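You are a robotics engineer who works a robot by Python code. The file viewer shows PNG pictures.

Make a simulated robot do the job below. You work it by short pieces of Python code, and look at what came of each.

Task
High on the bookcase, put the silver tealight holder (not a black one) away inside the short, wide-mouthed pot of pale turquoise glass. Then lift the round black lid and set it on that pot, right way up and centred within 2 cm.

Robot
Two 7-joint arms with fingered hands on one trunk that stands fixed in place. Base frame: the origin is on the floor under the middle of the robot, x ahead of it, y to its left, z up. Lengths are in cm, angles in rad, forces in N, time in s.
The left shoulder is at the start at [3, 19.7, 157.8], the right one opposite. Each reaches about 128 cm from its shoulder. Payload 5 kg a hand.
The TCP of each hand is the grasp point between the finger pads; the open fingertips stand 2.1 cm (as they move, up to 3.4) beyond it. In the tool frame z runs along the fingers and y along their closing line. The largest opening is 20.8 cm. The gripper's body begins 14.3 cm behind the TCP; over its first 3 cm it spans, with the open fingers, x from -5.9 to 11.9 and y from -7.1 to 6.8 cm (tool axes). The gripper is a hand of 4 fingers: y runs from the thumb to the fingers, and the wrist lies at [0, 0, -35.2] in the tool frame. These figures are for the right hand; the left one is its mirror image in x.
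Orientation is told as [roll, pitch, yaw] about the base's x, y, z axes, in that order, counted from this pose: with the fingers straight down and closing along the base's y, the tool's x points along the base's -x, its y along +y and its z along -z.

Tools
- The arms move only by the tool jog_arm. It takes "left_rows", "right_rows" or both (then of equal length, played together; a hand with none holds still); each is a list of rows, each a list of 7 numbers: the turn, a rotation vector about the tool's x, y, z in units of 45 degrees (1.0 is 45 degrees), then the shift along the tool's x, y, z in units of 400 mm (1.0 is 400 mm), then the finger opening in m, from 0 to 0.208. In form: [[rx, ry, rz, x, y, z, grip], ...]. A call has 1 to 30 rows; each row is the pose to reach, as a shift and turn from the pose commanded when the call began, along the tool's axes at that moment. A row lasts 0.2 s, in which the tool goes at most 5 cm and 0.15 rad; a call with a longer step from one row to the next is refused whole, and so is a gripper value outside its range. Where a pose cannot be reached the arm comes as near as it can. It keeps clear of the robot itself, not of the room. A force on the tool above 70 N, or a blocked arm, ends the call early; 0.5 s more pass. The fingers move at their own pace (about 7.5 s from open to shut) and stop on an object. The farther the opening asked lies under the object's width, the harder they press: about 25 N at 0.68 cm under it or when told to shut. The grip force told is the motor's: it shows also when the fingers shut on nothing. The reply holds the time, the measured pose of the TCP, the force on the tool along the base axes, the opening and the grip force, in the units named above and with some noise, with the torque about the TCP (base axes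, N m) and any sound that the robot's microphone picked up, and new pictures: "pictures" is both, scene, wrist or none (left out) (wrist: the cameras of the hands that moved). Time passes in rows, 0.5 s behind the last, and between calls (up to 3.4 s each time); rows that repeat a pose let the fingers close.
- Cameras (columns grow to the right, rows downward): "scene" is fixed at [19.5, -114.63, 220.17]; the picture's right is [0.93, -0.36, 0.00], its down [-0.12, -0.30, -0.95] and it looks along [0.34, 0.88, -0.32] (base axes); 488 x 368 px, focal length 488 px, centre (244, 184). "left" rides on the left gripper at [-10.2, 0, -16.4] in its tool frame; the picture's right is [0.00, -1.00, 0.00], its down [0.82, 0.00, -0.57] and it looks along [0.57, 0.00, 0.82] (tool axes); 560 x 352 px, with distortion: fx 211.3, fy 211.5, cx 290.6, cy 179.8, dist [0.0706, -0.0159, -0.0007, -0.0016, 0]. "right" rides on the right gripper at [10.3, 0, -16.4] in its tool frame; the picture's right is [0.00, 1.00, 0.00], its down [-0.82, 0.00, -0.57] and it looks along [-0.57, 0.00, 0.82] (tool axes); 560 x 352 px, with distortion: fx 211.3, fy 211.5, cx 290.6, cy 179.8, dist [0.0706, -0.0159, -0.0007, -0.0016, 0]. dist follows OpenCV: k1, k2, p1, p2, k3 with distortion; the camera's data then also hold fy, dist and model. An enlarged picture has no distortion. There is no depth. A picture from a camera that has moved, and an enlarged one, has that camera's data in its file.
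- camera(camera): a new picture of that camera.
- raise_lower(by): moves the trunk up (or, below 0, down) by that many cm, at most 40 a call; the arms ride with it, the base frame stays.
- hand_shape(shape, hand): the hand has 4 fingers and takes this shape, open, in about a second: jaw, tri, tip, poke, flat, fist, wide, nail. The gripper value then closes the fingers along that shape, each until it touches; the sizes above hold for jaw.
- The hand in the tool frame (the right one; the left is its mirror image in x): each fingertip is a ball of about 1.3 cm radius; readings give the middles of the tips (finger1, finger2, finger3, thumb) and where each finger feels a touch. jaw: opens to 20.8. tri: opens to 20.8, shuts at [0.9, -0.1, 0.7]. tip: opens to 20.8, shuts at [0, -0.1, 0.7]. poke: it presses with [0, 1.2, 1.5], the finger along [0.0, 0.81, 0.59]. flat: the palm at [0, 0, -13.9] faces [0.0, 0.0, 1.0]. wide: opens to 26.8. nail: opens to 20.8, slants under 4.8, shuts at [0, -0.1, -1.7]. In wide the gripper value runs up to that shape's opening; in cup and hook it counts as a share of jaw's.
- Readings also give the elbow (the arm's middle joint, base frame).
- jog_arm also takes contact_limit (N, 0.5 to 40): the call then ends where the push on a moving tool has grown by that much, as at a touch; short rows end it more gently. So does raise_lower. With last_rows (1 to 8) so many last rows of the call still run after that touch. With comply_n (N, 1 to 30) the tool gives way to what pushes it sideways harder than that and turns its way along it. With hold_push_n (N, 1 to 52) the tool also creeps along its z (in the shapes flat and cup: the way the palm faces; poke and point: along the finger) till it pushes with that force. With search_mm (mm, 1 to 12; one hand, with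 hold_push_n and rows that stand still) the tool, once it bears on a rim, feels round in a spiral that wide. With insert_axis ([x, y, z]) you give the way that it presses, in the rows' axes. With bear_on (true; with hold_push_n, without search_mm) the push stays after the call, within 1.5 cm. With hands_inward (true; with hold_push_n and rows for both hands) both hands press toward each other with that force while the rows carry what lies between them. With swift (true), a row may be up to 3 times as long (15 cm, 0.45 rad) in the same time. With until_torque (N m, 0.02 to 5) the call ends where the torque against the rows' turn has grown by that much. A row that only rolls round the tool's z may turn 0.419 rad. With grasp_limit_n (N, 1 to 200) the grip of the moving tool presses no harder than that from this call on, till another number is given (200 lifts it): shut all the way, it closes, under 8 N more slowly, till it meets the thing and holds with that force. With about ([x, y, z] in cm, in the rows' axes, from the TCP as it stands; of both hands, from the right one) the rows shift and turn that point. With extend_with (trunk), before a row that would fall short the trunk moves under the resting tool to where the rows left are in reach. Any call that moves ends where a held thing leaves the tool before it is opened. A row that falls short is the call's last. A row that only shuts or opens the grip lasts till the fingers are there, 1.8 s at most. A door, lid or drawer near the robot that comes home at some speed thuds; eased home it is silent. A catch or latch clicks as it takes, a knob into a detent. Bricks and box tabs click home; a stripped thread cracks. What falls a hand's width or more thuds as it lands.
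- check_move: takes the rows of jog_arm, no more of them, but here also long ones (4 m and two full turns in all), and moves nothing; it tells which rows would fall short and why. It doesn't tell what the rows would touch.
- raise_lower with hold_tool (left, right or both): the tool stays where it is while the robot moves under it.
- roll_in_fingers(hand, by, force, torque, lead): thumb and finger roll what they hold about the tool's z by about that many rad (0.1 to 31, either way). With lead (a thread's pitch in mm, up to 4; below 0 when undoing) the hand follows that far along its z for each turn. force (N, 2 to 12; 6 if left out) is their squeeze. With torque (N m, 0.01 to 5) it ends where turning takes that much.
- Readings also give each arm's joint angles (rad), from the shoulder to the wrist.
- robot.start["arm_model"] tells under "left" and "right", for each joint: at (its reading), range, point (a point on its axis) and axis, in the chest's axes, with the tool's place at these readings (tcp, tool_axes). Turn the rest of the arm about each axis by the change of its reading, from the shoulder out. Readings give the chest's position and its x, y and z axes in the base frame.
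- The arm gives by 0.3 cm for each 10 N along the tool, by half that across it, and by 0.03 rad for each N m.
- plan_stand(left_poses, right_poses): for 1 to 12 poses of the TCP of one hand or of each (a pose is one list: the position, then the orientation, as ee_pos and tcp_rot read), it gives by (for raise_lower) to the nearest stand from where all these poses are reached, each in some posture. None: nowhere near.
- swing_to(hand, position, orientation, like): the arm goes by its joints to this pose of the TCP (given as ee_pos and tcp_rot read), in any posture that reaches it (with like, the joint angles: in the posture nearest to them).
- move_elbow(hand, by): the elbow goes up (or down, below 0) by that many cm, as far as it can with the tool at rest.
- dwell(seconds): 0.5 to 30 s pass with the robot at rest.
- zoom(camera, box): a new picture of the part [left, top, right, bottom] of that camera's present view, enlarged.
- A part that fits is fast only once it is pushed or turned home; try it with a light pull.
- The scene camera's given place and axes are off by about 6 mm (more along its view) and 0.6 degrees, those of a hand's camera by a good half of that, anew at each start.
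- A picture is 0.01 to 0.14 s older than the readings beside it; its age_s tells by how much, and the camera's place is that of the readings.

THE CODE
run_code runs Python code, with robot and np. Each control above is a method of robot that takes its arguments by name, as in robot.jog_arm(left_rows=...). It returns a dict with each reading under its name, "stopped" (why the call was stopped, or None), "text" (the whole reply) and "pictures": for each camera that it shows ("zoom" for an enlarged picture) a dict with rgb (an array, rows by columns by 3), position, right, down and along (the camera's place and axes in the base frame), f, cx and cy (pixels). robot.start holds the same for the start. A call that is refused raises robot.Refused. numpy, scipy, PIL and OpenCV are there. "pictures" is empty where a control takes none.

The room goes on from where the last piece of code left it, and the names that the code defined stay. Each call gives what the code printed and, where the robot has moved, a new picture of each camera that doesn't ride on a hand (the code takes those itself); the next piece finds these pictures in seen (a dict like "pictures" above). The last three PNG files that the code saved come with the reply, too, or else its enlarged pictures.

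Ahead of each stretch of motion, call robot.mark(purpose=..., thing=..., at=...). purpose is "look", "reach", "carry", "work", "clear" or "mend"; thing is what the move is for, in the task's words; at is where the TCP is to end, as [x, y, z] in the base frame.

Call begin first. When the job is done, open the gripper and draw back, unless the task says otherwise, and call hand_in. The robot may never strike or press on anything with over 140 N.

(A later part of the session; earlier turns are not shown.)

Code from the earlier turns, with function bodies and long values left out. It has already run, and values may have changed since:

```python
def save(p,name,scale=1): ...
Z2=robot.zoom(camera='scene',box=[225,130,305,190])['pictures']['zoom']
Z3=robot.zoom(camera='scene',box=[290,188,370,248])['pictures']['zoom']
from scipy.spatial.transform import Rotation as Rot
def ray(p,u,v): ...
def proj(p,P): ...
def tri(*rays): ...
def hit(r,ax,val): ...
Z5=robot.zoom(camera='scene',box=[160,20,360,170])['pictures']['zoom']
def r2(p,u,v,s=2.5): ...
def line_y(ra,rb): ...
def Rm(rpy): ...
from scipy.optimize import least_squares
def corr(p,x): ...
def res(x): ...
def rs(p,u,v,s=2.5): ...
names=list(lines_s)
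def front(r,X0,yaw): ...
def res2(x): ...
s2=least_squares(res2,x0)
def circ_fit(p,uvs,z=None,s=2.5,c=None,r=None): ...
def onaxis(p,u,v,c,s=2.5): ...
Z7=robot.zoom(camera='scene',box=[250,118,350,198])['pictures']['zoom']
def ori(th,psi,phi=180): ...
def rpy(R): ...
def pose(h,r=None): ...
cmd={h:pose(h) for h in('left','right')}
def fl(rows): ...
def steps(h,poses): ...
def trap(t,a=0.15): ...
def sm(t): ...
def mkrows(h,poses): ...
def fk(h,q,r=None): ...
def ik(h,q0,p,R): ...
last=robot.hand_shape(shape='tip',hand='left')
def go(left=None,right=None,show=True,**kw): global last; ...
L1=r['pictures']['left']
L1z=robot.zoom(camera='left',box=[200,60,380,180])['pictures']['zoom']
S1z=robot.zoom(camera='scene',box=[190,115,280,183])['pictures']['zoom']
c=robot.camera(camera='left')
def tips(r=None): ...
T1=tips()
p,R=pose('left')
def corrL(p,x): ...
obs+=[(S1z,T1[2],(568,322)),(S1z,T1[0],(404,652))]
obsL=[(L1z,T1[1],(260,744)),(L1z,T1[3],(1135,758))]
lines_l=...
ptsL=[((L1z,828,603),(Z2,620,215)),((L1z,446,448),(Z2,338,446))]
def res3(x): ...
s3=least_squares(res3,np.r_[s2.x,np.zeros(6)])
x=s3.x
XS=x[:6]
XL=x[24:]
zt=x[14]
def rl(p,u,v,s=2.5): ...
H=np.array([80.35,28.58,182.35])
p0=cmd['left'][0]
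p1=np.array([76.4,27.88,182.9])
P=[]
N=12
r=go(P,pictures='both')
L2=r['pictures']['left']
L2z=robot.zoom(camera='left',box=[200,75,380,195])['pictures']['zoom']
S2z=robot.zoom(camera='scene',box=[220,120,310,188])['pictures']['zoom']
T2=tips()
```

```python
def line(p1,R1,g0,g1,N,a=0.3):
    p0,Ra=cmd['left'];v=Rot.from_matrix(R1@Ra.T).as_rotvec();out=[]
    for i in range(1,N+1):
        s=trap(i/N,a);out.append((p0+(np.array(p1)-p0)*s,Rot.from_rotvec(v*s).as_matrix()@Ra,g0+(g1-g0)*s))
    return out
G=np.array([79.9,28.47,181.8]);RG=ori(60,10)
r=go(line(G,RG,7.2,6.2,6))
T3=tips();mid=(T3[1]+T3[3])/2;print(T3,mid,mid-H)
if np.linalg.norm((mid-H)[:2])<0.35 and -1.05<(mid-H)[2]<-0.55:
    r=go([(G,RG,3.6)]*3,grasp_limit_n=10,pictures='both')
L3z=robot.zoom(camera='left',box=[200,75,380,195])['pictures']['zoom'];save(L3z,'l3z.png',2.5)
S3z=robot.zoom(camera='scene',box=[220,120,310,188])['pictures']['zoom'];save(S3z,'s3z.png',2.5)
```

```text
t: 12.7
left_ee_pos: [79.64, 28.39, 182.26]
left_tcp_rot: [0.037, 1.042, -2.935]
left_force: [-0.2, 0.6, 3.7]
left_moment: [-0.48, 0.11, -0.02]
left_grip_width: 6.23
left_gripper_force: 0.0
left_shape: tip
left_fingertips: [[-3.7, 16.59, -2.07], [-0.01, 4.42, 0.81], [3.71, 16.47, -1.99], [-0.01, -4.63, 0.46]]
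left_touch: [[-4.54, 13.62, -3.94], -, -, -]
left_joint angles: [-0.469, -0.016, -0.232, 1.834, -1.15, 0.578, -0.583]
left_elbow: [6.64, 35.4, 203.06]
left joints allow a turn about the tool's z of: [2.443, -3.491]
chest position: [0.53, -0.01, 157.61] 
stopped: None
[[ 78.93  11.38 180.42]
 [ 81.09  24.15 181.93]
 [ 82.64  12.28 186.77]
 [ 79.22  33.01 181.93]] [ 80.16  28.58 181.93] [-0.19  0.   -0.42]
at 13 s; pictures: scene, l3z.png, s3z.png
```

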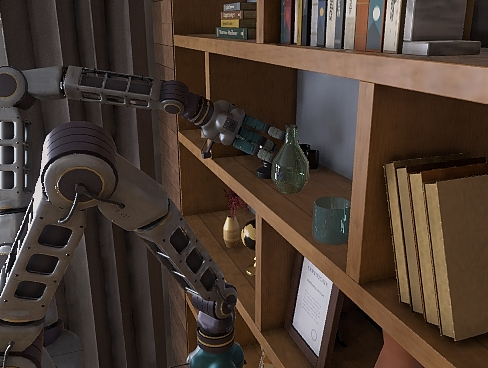

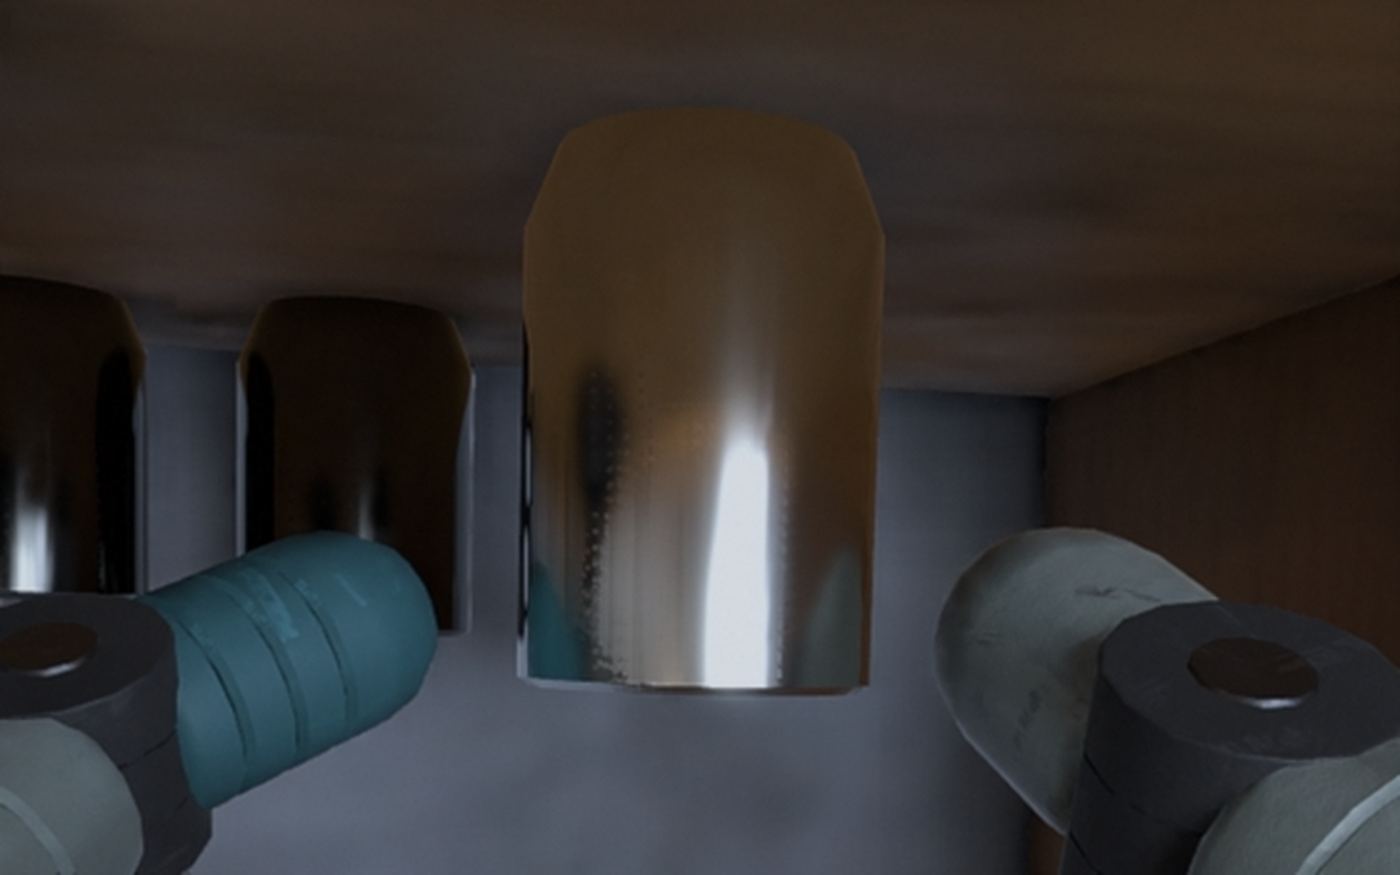

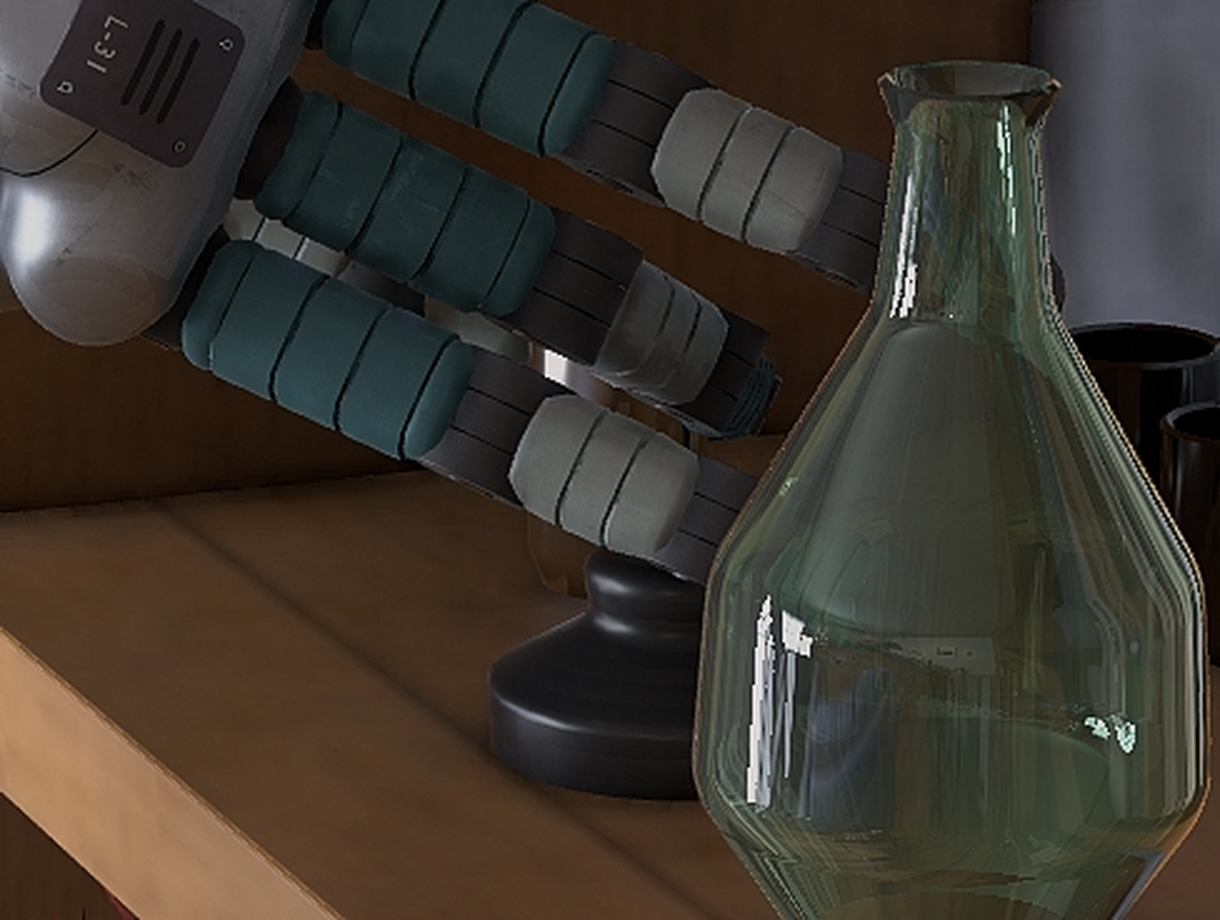

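```python
print('lid at step 2',circ_fit(S2z,[(420,765),(450,795),(520,815),(607,823),(690,818)],zt))
print('lid now',circ_fit(S3z,[(492,742),(520,770),(590,792),(680,799)],zt))
p,R=pose('left');print('touch',p+R@[-4.54,13.62,-3.94])
L3=robot.camera(camera='left')['pictures']['left'];save(L3,'l3.png',2.5)
Z7b=robot.zoom(camera='scene',box=[250,118,350,198])['pictures']['zoom'];save(Z7b,'z7b.png',2.5)
Z1b=robot.zoom(camera='scene',box=[170,80,390,250])['pictures']['zoom'];save(Z1b,'z1b.png',2.5)
```

```text
lid at step 2 (array([74.48, 15.19,  4.23]), array([ 0.  , -0.  , -0.01,  0.02, -0.01]))
lid now (array([76.56, 16.13,  4.19]), array([ 0.01, -0.03,  0.03, -0.01]))
touch [ 76.41  13.96 180.58]
at 13 s; pictures: l3.png, z7b.png, z1b.png
```

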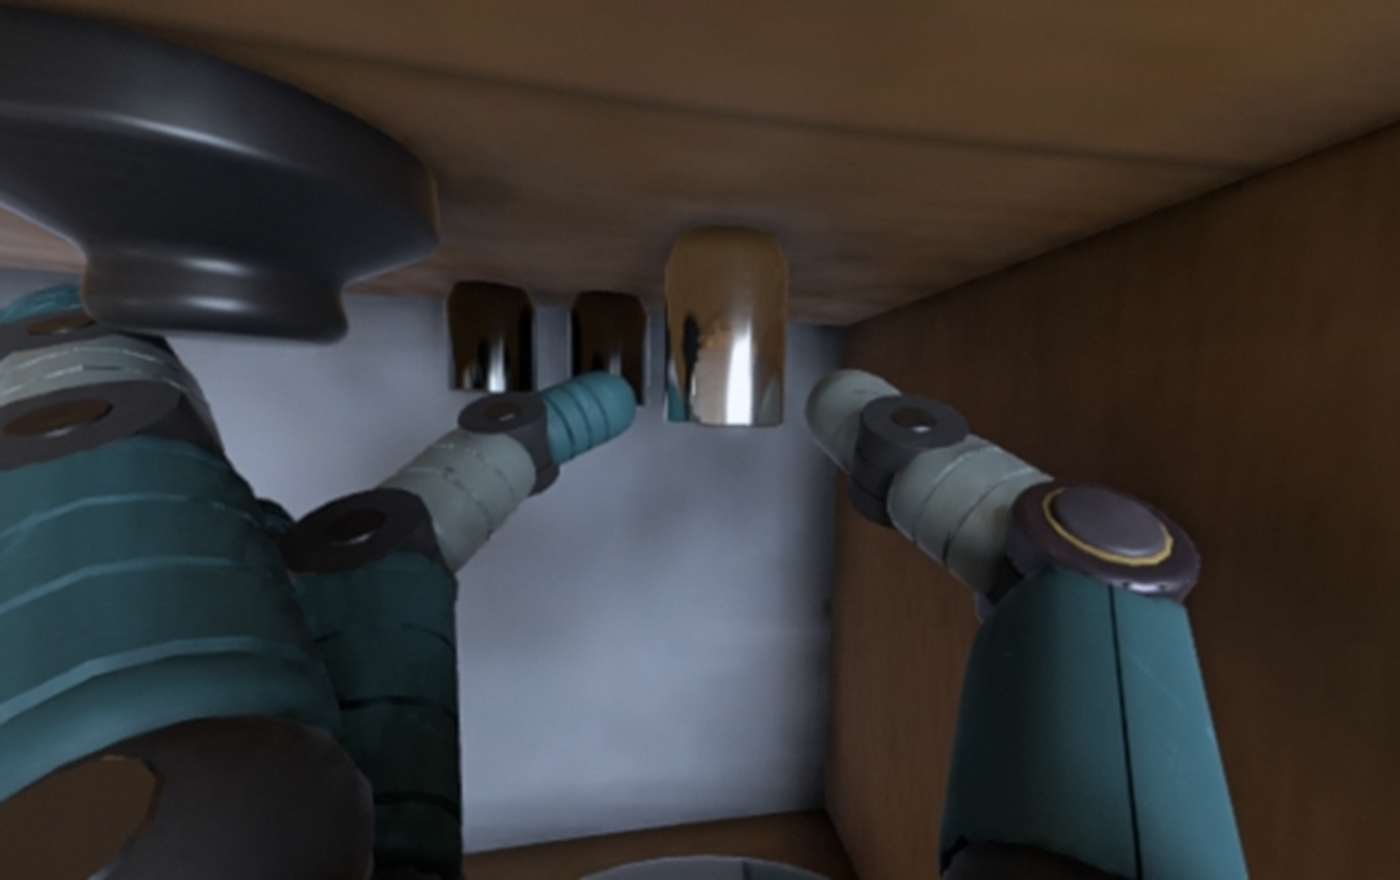

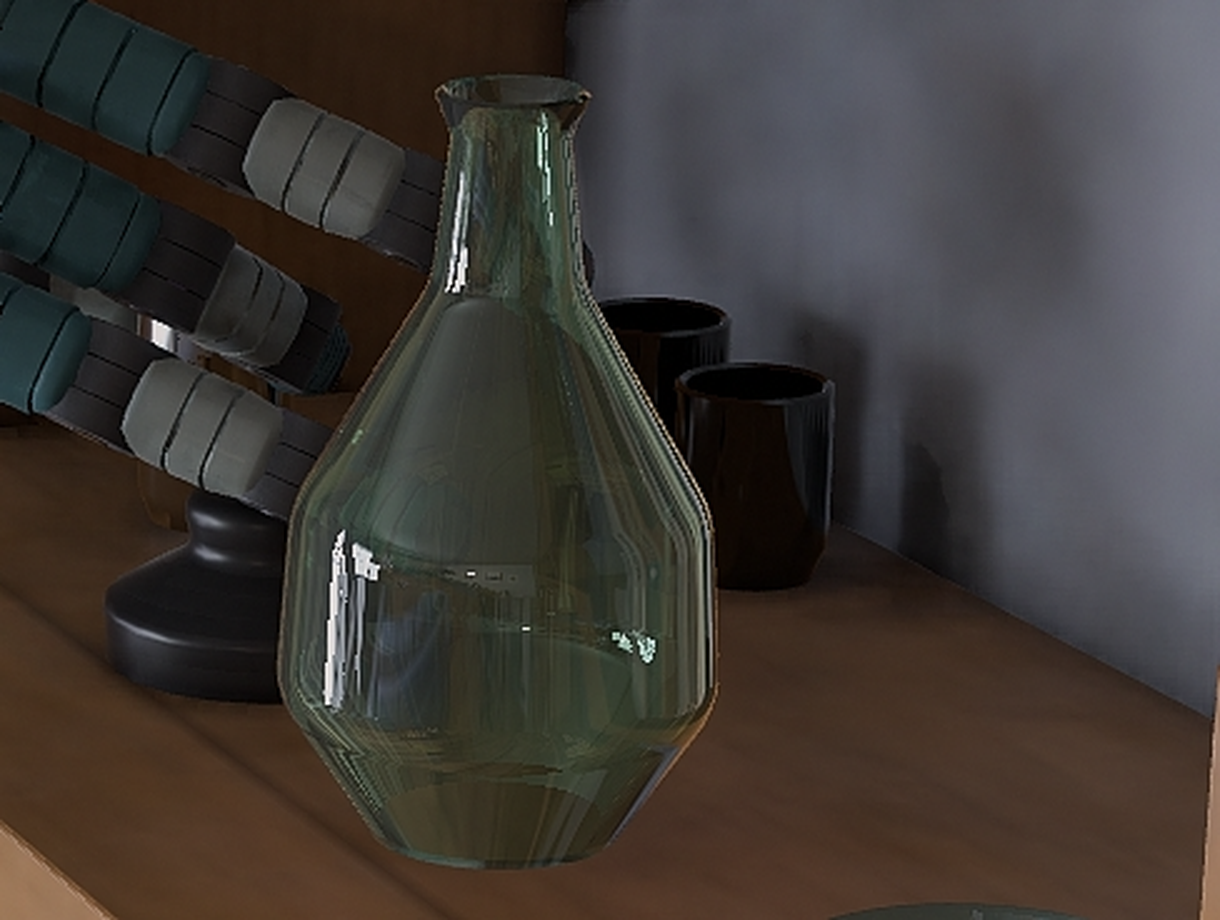

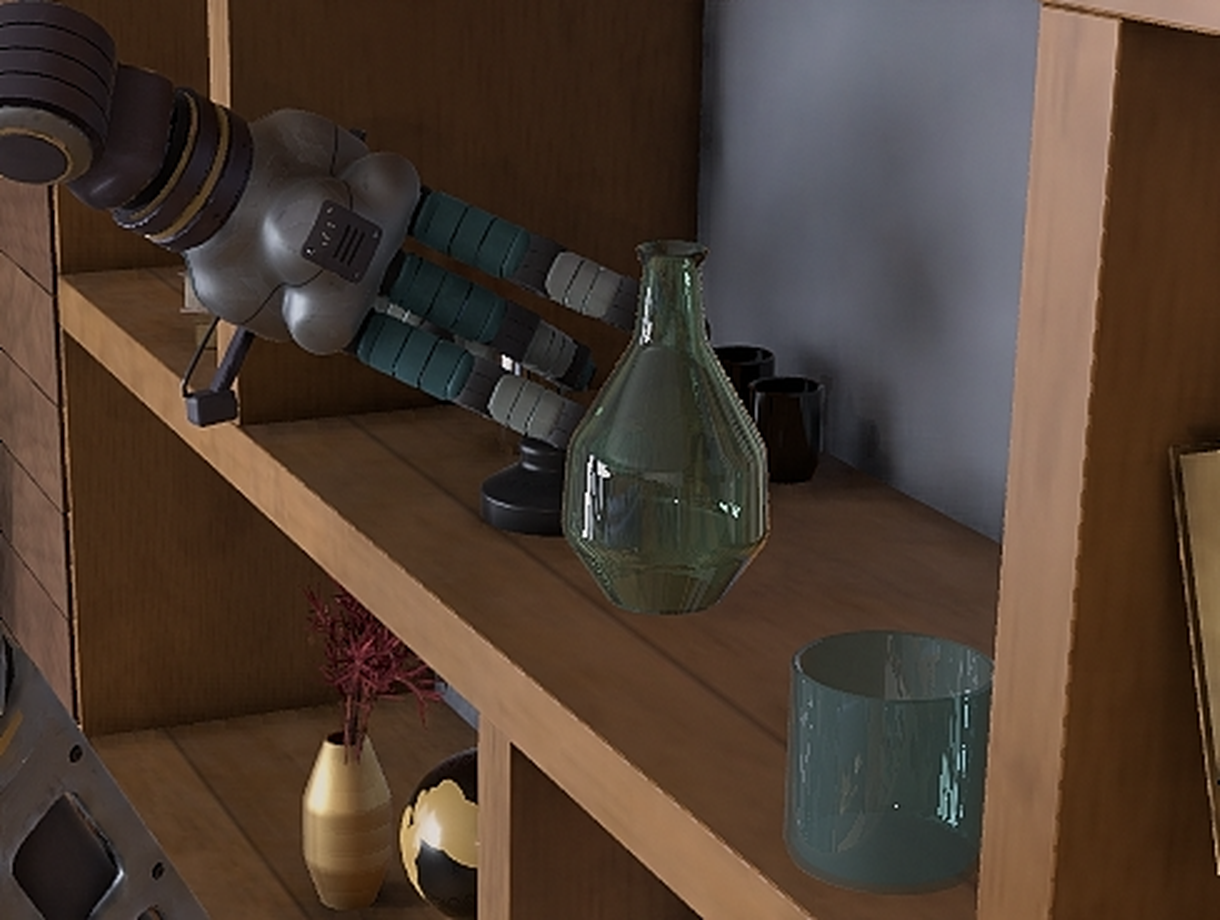

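```python
RG=ori(51,10);M=np.array([80.35,28.58,181.58]);G=M-RG@[0,0,0.7]+[0.15,0,-0.15]
robot.mark(purpose='mend',thing='silver tealight holder',at=[float(v) for v in G])
r=go(line(G,RG,6.2,6.2,6))
T3=tips();mid=(T3[1]+T3[3])/2;print(T3,mid,mid-H)
if 'left_touch' not in r and np.linalg.norm((mid-H)[:2])<0.35 and -1.1<(mid-H)[2]<-0.55:
    robot.mark(purpose='reach',thing='silver tealight holder',at=[float(v) for v in G])
    r=go([(G,RG,3.6)]*2,grasp_limit_n=10,pictures='both')
L4=robot.camera(camera='left')['pictures']['left'];save(L4,'l4.png',2.5)
L4z=robot.zoom(camera='left',box=[200,75,380,195])['pictures']['zoom'];save(L4z,'l4z.png',2.5)
S4z=robot.zoom(camera='scene',box=[220,120,310,188])['pictures']['zoom'];save(S4z,'s4z.png',2.5)
```

```text
t: 14.4
left_ee_pos: [79.68, 28.37, 182.14]
left_tcp_rot: [0.003, 0.89, -2.962]
left_force: [-1.1, -0.4, -0.5]
left_moment: [0.01, -0.04, -0.01]
left_grip_width: 6.24
left_gripper_force: 0.1
left_shape: tip
left_fingertips: [[-3.73, 16.44, -2.07], [-0.01, 4.42, 0.81], [3.71, 16.47, -1.99], [-0.01, -4.63, 0.46]]
left_joint angles: [-0.461, 0.044, -0.225, 1.677, -0.852, 0.738, -0.874]
left_elbow: [9.16, 34.24, 203.13]
left joints allow a turn about the tool's z of: [2.094, -3.84]
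chest position: [0.58, -0.02, 157.61] 
stopped: None
[[ 78.69  11.49 180.58]
 [ 81.07  24.13 181.63]
 [ 83.36  12.3  186.31]
 [ 79.21  32.99 181.83]] [ 80.14  28.56 181.73] [-0.21 -0.02 -0.62]
t: 16.1
left_ee_pos: [79.61, 28.32, 182.31]
left_tcp_rot: [0.019, 0.887, -2.952]
left_force: [-1.0, -1.7, 2.2]
left_mean force: [-0.12, -0.28, 0.63]
left_moment: [-0.45, 0.09, -0.07]
left_grip_width: 4.26
left_gripper_force: 9.6
left_shape: tip
left_fingertips: [[-3.66, 14.16, -0.28], [0.01, 3.12, 0.76], [3.72, 14.05, -0.08], [0.04, -3.64, 0.45]]
left_touch: [[-4.43, 12.2, -2.24], [0.13, 2.14, 0.78], -, [0.03, -2.28, 0.47]]
left_joint angles: [-0.459, 0.044, -0.225, 1.672, -0.838, 0.737, -0.883]
left_elbow: [9.07, 34.06, 203.08]
left joints allow a turn about the tool's z of: [2.094, -3.84]
chest position: [0.56, -0.03, 157.61] 
stopped: None
at 17 s; pictures: scene, l4.png, l4z.png, s4z.png
```

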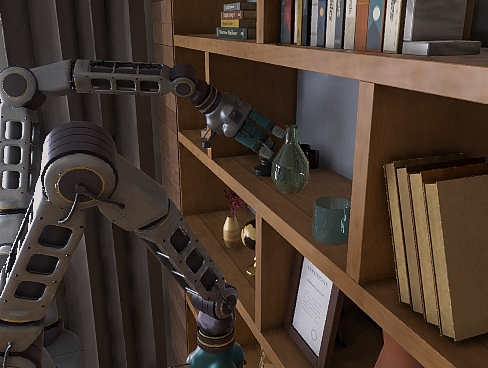

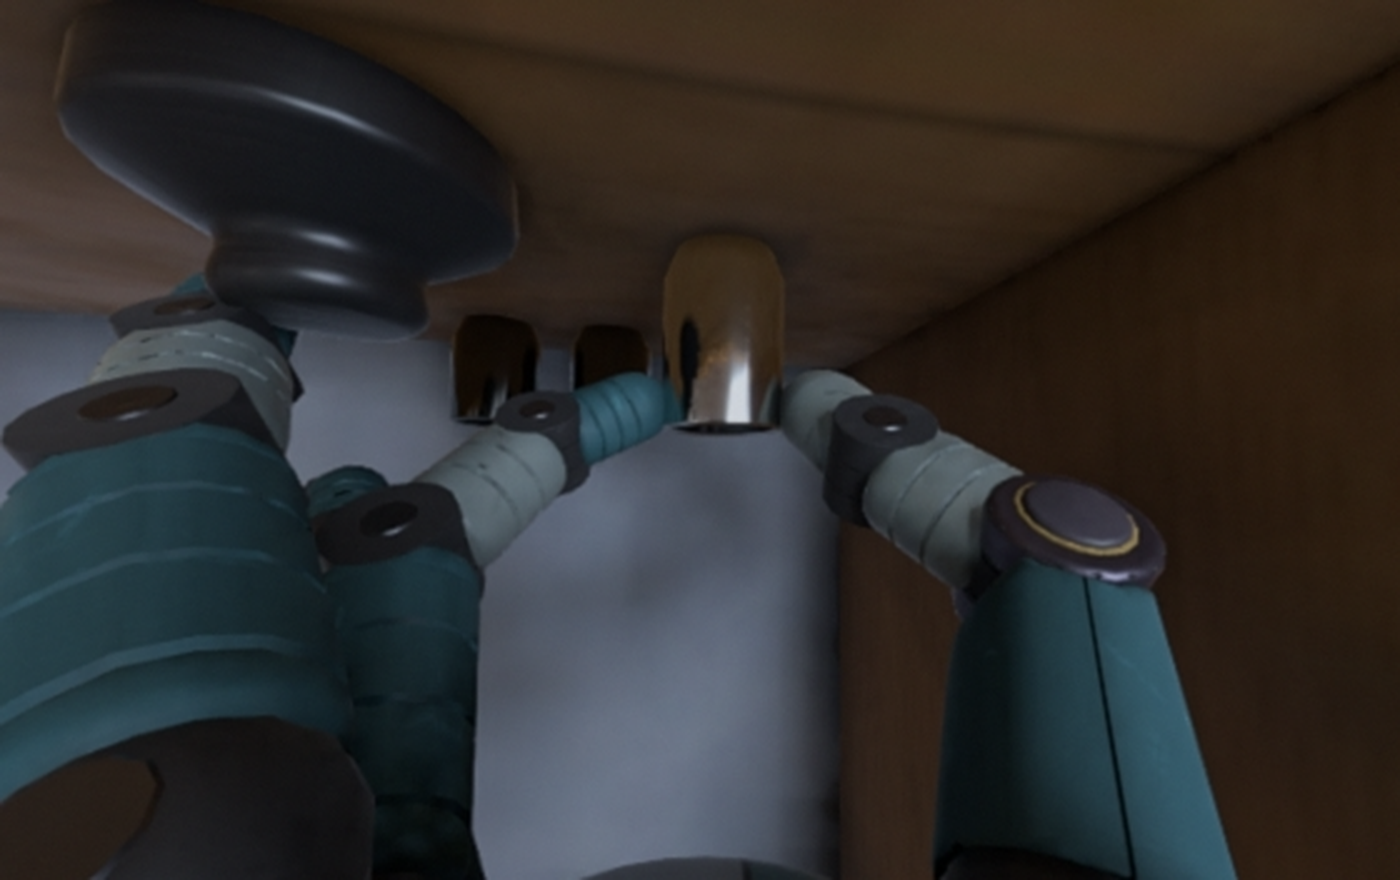

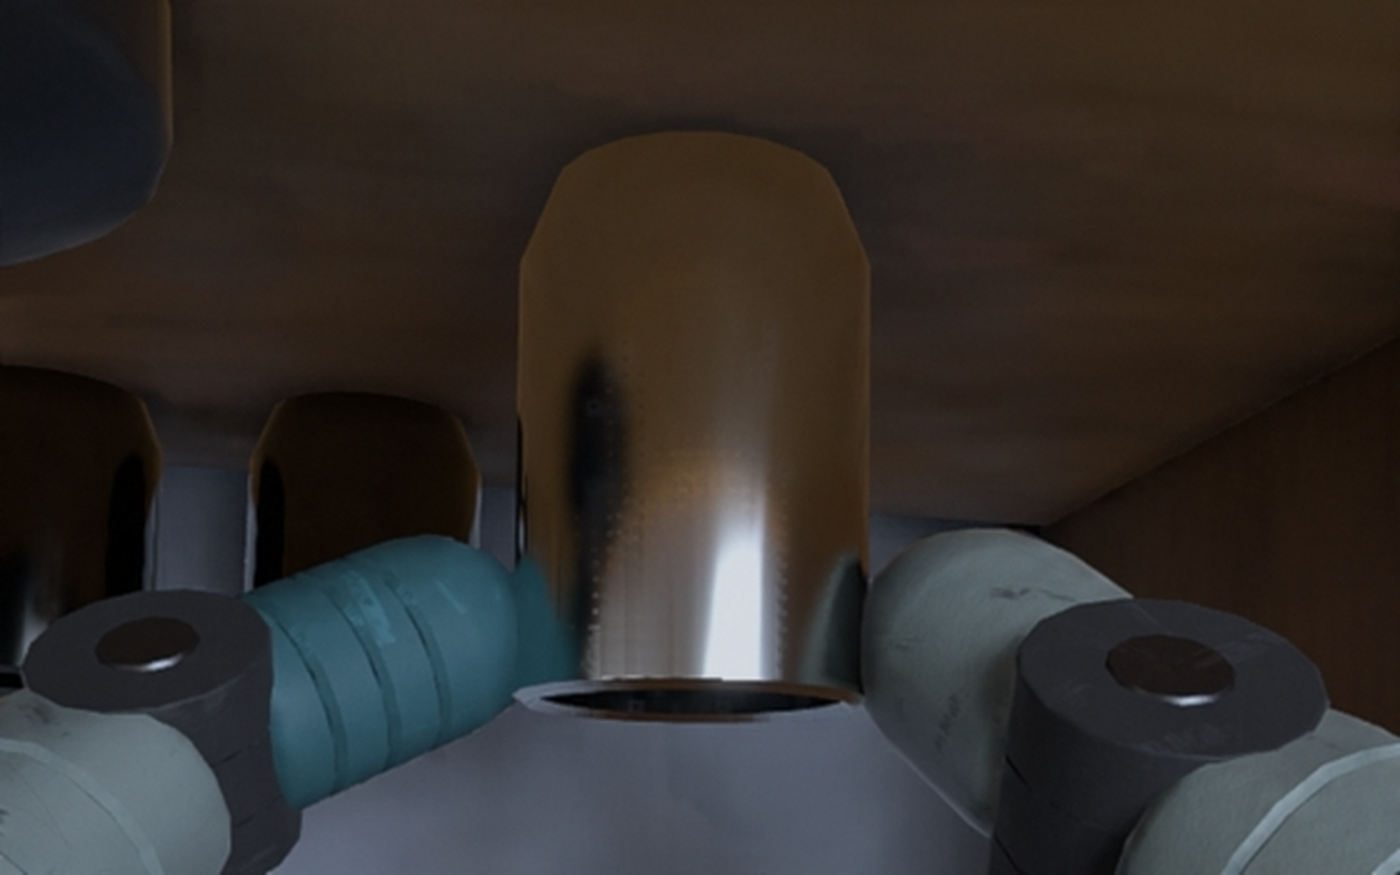

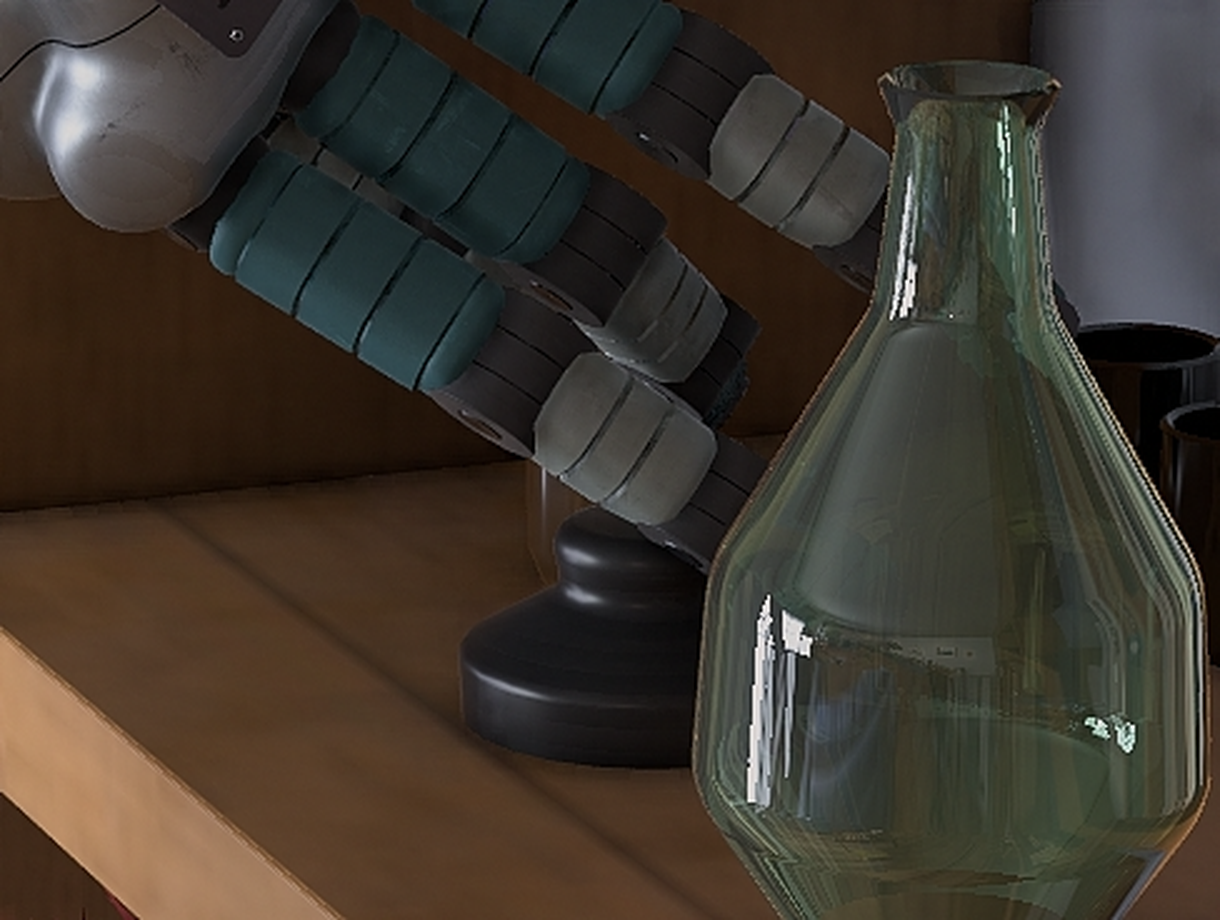

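```python
robot.mark(purpose='carry',thing='silver tealight holder',at=[70.0,-30.1,186.0])
P=[]
for i in range(1,8):
    s=trap(i/7,0.4);P.append((G+np.array([-1.0*s**3,-0.15*s**3,4.0*s]),RG,3.6))
r=go(P,pictures='both')
L5=robot.camera(camera='left')['pictures']['left'];save(L5,'l5.png',2.5)
L5z=robot.zoom(camera='left',box=[200,75,380,195])['pictures']['zoom'];save(L5z,'l5z.png',2.5)
S5z=robot.zoom(camera='scene',box=[220,120,310,188])['pictures']['zoom'];save(S5z,'s5z.png',2.5)
```

```text
t: 18.7
left_ee_pos: [78.65, 28.33, 186.05]
left_tcp_rot: [0.006, 0.892, -2.963]
left_force: [0.5, 0.5, -1.2]
left_moment: [0.01, 0.02, 0.02]
left_grip_width: 4.26
left_gripper_force: 10.2
left_shape: tip
left_fingertips: [[-3.67, 12.49, 0.57], [0.01, 3.12, 0.76], [3.67, 12.51, 0.61], [0.04, -3.64, 0.45]]
left_touch: [-, [0.08, 2.11, 0.79], -, [-0.1, -2.33, 0.59]]
left_joint angles: [-0.475, 0.03, -0.202, 1.609, -0.817, 0.819, -0.925]
left_elbow: [8.21, 34.27, 203.5]
left joints allow a turn about the tool's z of: [2.094, -3.84]
chest position: [0.59, -0.01, 157.61] 
stopped: None
at 19 s; pictures: scene, l5.png, l5z.png, s5z.png
```

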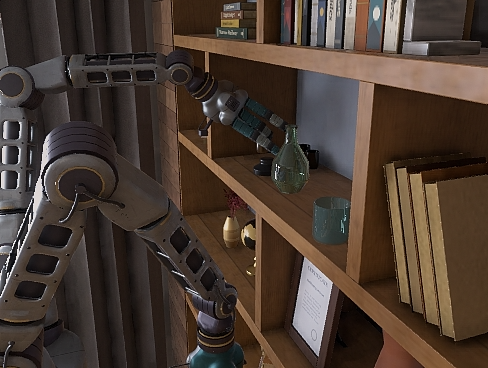

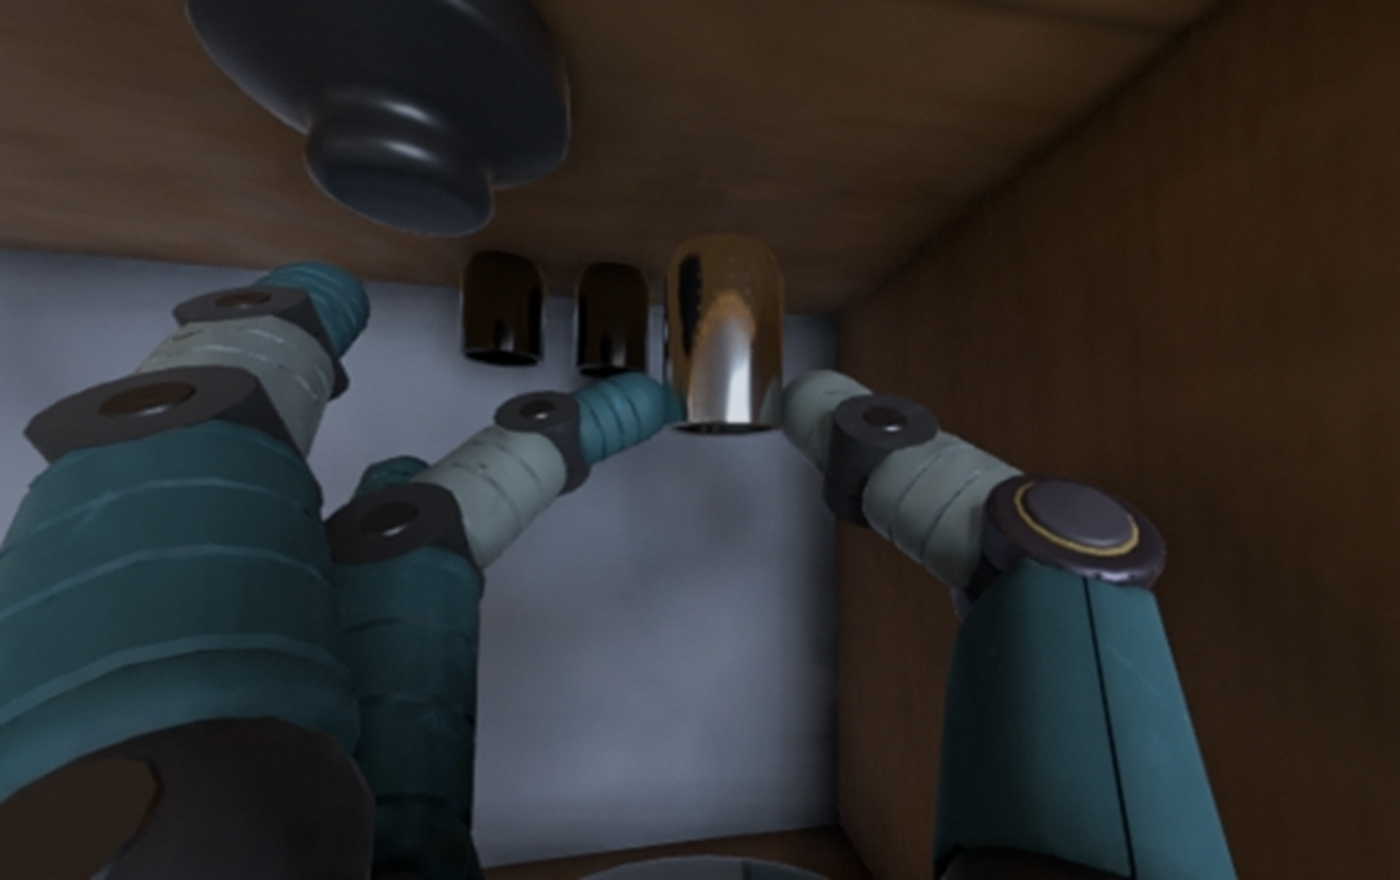

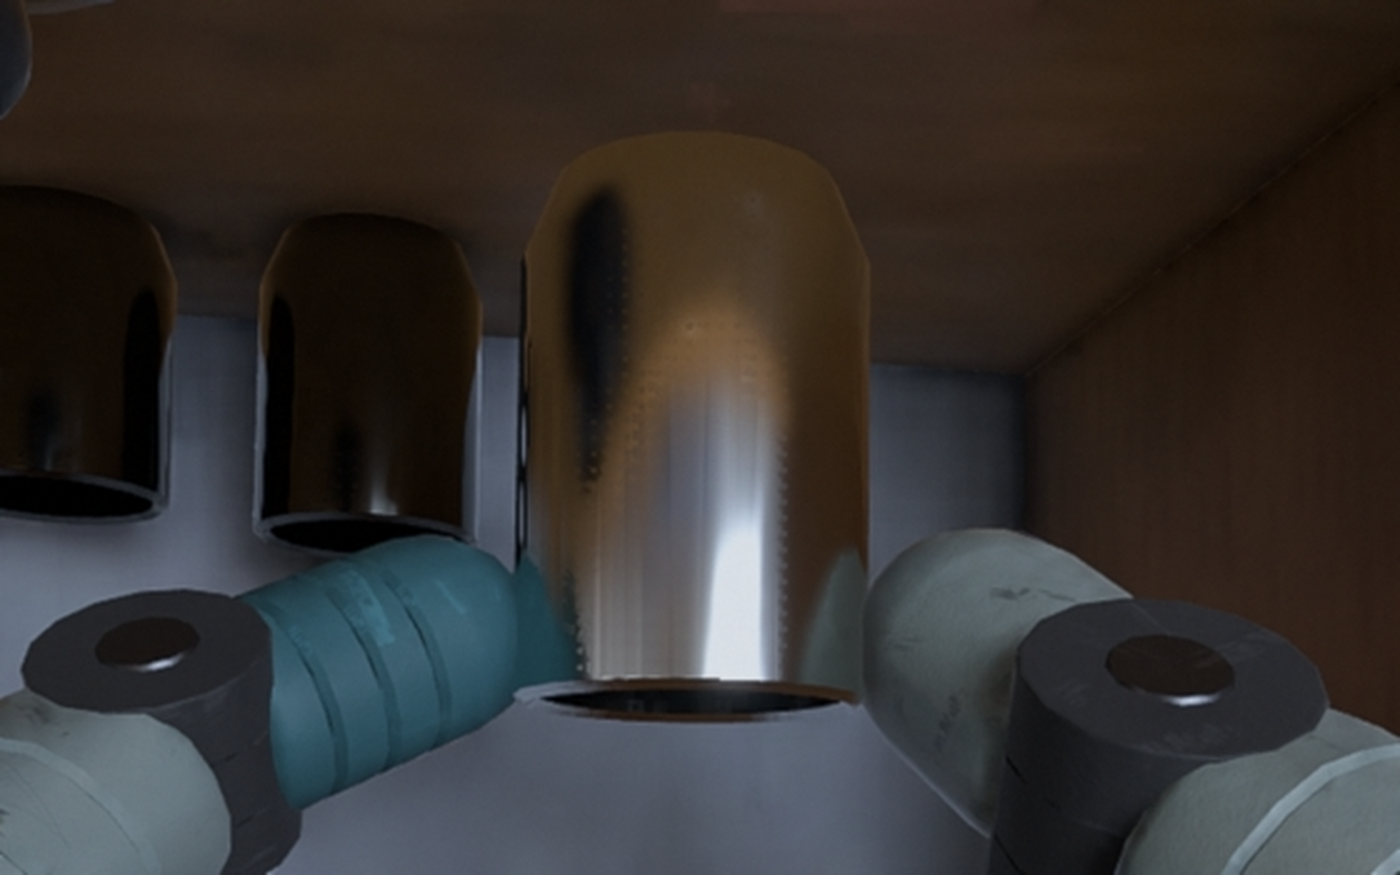

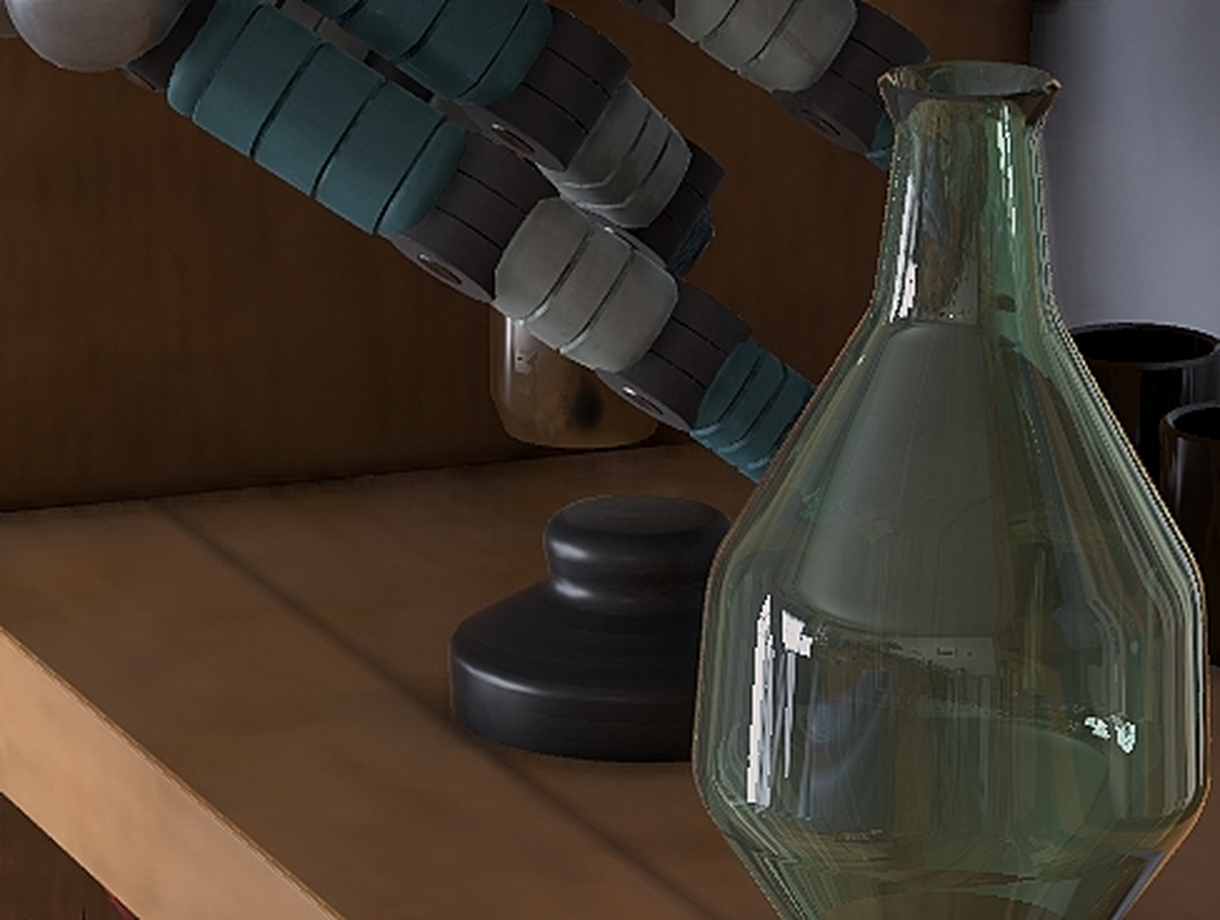

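```python
from scipy.interpolate import CubicSpline, PchipInterpolator
print('lid now',circ_fit(S5z,[(452,706),(480,735),(550,755),(640,762),(690,760)],zt),tri(rs(S5z,640,516),rl(L5,400,200)))
LID=np.array([76.6,18.7]);POT=np.array([70.42,-30.4]);VASE=np.array([76.03,1.3])
def chain(pts,r,n=4):
    out=[]
    for a,b in zip(pts,pts[1:]):
        for t in np.linspace(0,1,n): out.append([*(np.array(a)*(1-t)+np.array(b)*t),r])
    return out
def hand_spheres(g):
    w=g/2
    S={'spare':[],'pinch':[],'body':[],'cam':[]}
    for x in(-3.7,3.7):
        S['spare']+=chain([(x,4.5,-14),(x,10.8,-8.4),(x,14.6,-4.3)],1.9)+chain([(x,14.6,-4.3),(x,16.45,-2)],1.35)
        S['spare']+=chain([(x,4.5,-14),(x,10.5,-7.5),(x,12.5,-2.5)],1.9)+chain([(x,12.5,-2.5),(x,12.5,0.6)],1.35)
    S['pinch']+=chain([(0,4.5,-14),(0,w+4.3,-6.7),(0,w+3.4,-2)],1.9)+[[0,w+1.2,0.8,1.3]]+chain([(0,-4.5,-14),(0,-w-4.5,-7),(0,-w-2.6,-2.3)],2.1)+[[0,-w-1.5,0.5,1.5]]
    S['body']+=[[x,y,z,3.2] for x in(-3.1,3.1) for y in(-4,3.7) for z in(-16,-19)]+chain([(0,0,-20),(0,0,-35.2)],4.9,6)
    S['cam']+=[[-11,0,-17.5,2.5]]
    return {k:np.array(v) for k,v in S.items()}
def boxd(P,lo,hi):
    q=np.maximum(np.array(lo)-P,P-np.array(hi));return np.linalg.norm(np.maximum(q,0),axis=1)+np.minimum(q.max(1),0)
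def revd(P,c,prof):
    rr=np.hypot(P[:,0]-c[0],P[:,1]-c[1]);prof=np.array(prof);zs=np.linspace(prof[0,0],prof[-1,0],40);R_=np.interp(zs,prof[:,0],prof[:,1])
    return np.hypot(np.maximum(rr[:,None]-R_,0),P[:,2:3]-zt-zs).min(1)
OB={'shelf':lambda P:boxd(P,[65.2,-150,171.7],[98,90,175.85]),'top':lambda P:boxd(P,[65.2,-150,211.1],[98,90,215.2]),
 'wallL':lambda P:boxd(P,[65.2,40,175],[98,44.1,212]),'wallR':lambda P:boxd(P,[65.2,-49.2,175],[98,-45,212]),
 'vase':lambda P:revd(P,VASE,[(0,3.05),(3.5,5.25),(7.7,5.05),(13.5,1.85),(18,1.95)]),
 'lid':lambda P:revd(P,LID,[(0,4.35),(1.7,4.35),(3.1,2.2),(4.65,2.2)]),'pot':lambda P:revd(P,POT,[(0,3.95),(8,3.95)]),
 'black':lambda P:np.minimum(revd(P,[91.9,17.9],[(0,2.3),(6,2.3)]),revd(P,[91.9,23.9],[(0,2.3),(6,2.3)]))}
def clear(poses,held=None,skip=(),lim=5):
    best={}
    for i,(p,R,g) in enumerate(poses):
        S={k:np.c_[np.array(p)+v[:,:3]@R.T,v[:,3]] for k,v in hand_spheres(max(g,4.3)).items()}
        if held is not None: S['held']=held+np.r_[np.array(p)+R@[0,0,0.7],0]
        for k,v in S.items():
            for o,f in OB.items():
                if o in skip: continue
                d=(f(v[:,:3])-v[:,3]).min()
                if d<best.get((k,o),(lim,))[0]: best[(k,o)]=(round(float(d),1),i)
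    return best
heldH=np.array([[0,0,-1,2.5],[0,0,-3.6,2.3]])
def spline(way,N,g,a=0.25):
    W=np.array(way,float);d=np.r_[0,np.cumsum(np.linalg.norm(np.diff(W[:,:3],axis=0),axis=1)+0.25*np.abs(np.diff(W[:,4]))+0.25*np.abs(np.diff(W[:,3])))];d/=d[-1]
    f=PchipInterpolator(d,W);out=[]
    for i in range(1,N+1):
        w=f(trap(i/N,a));out.append((w[:3],ori(w[3],w[4]),w[5] if len(w)>5 else g))
    return out
RP=ori(51,-35);above=np.r_[POT,191.3]-RP@[0,0,0.7]+[0.1,0,0];print(above)
P=spline([[*cmd['left'][0],51,10],[70.5,25,190,51,-5],[65,12,191.8,51,-25],[64.5,-4,192,51,-33],[66.5,-21,192,51,-35],[*above,51,-35]],28,3.6)
print(steps('left',P),clear(P,heldH))
ins=[(above+[0,0,-dz],RP,g) for dz,g in((3,3.6),(6,3.6),(6,6))]
print(clear(ins,skip=('pot',)))
print(robot.check_move(left_rows=mkrows('left',P+ins[:2]))['text'])
Z3b=robot.zoom(camera='scene',box=[290,188,370,248])['pictures']['zoom'];save(Z3b,'z3b.png',2.5)
```

```text
lid now (array([76.73, 18.99,  4.2 ]), array([ 0.  , -0.01,  0.01,  0.  , -0.  ])) (array([ 76.63,  18.65, 180.44]), [0.03, 0.03])
[ 70.07 -30.09 191.74]
(np.float64(3.687353435781353), 0.07642670999621859) {('spare', 'vase'): (3.9, 2), ('spare', 'lid'): (1.4, 0), ('pinch', 'wallL'): (3.9, 0), ('held', 'shelf'): (3.8, 0), ('held', 'lid'): (4.9, 0), ('held', 'pot'): (1.6, 27), ('body', 'top'): (2.8, 27), ('spare', 'wallR'): (1.7, 27)}
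{('spare', 'wallR'): (1.7, 0)}
every row is in reach
left fingertips at the last pose, as now bent (base frame): [[61.2, -39.3, 182.7], [68.6, -33.0, 185.5], [65.1, -42.0, 188.4], [72.3, -27.4, 185.6]]
at 19 s; pictures: scene, z3b.png
```

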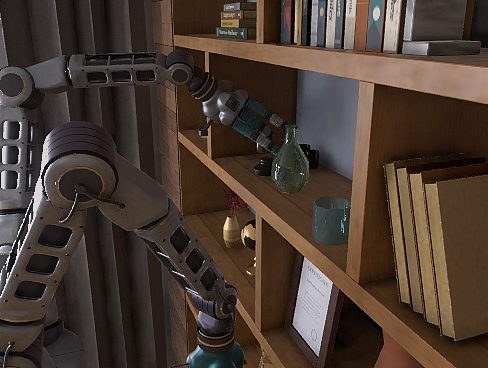

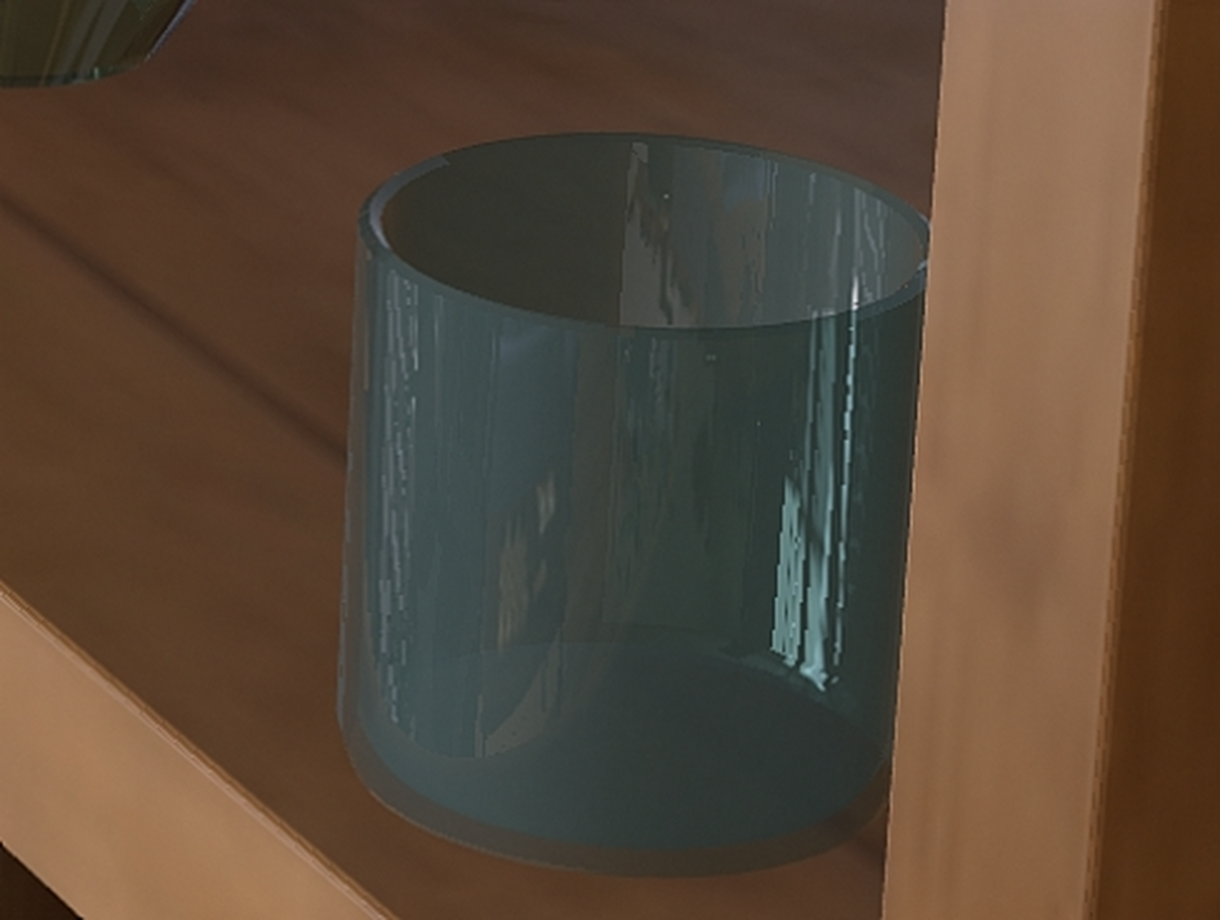

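```python
RP=ori(51,-38);above=np.r_[POT,191.2]-RP@[0,0,0.7]+[0.1,0,0]
P=spline([[*cmd['left'][0],51,10],[70.5,25,190,51,-5],[65,12,191.8,51,-25],[64.5,-4,192,51,-34],[66.5,-21,192,51,-38],[*above,51,-38]],30,3.6)
print(steps('left',P),clear(P,heldH))
r=go(P,pictures='both');r6=r;T6=tips();print(T6)
L6=r['pictures']['left'];save(L6,'l6.png',2.5)
L6z=robot.zoom(camera='left',box=[150,0,430,180])['pictures']['zoom'];save(L6z,'l6z.png',2.5)
S6z=robot.zoom(camera='scene',box=[255,140,395,246])['pictures']['zoom'];save(S6z,'s6z.png',2.5)
```

```text
(np.float64(3.3720036651695837), 0.07126416405394749) {('spare', 'vase'): (3.9, 2), ('spare', 'lid'): (1.4, 0), ('pinch', 'wallL'): (3.9, 0), ('held', 'shelf'): (3.8, 0), ('held', 'lid'): (4.9, 0), ('body', 'top'): (2.6, 29), ('held', 'pot'): (1.5, 29), ('spare', 'wallR'): (2.1, 29)}
t: 25.6
left_ee_pos: [69.93, -30.32, 191.85]
left_tcp_rot: [0.001, 0.893, 2.483]
left_force: [-0.4, 0.1, -0.4]
left_moment: [-0.03, 0.0, -0.02]
left_grip_width: 4.25
left_gripper_force: 9.6
left_shape: tip
left_fingertips: [[-3.67, 12.49, 0.57], [0.01, 3.12, 0.76], [3.67, 12.51, 0.61], [0.04, -3.64, 0.45]]
left_touch: [-, [0.12, 2.15, 0.82], -, [0.06, -2.32, 0.54]]
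left_joint angles: [-0.897, 0.405, -0.08, 1.274, -0.37, 0.836, -1.363]
left_elbow: [17.44, 17.73, 203.7]
left joints allow a turn about the tool's z of: [1.745, -5.061]
chest position: [0.47, -0.22, 157.57] 
stopped: None
[[ 60.81 -39.06 188.64]
 [ 68.49 -33.15 191.38]
 [ 64.46 -41.91 194.33]
 [ 72.46 -27.67 191.6 ]]
at 26 s; pictures: scene, l6.png, l6z.png, s6z.png
```

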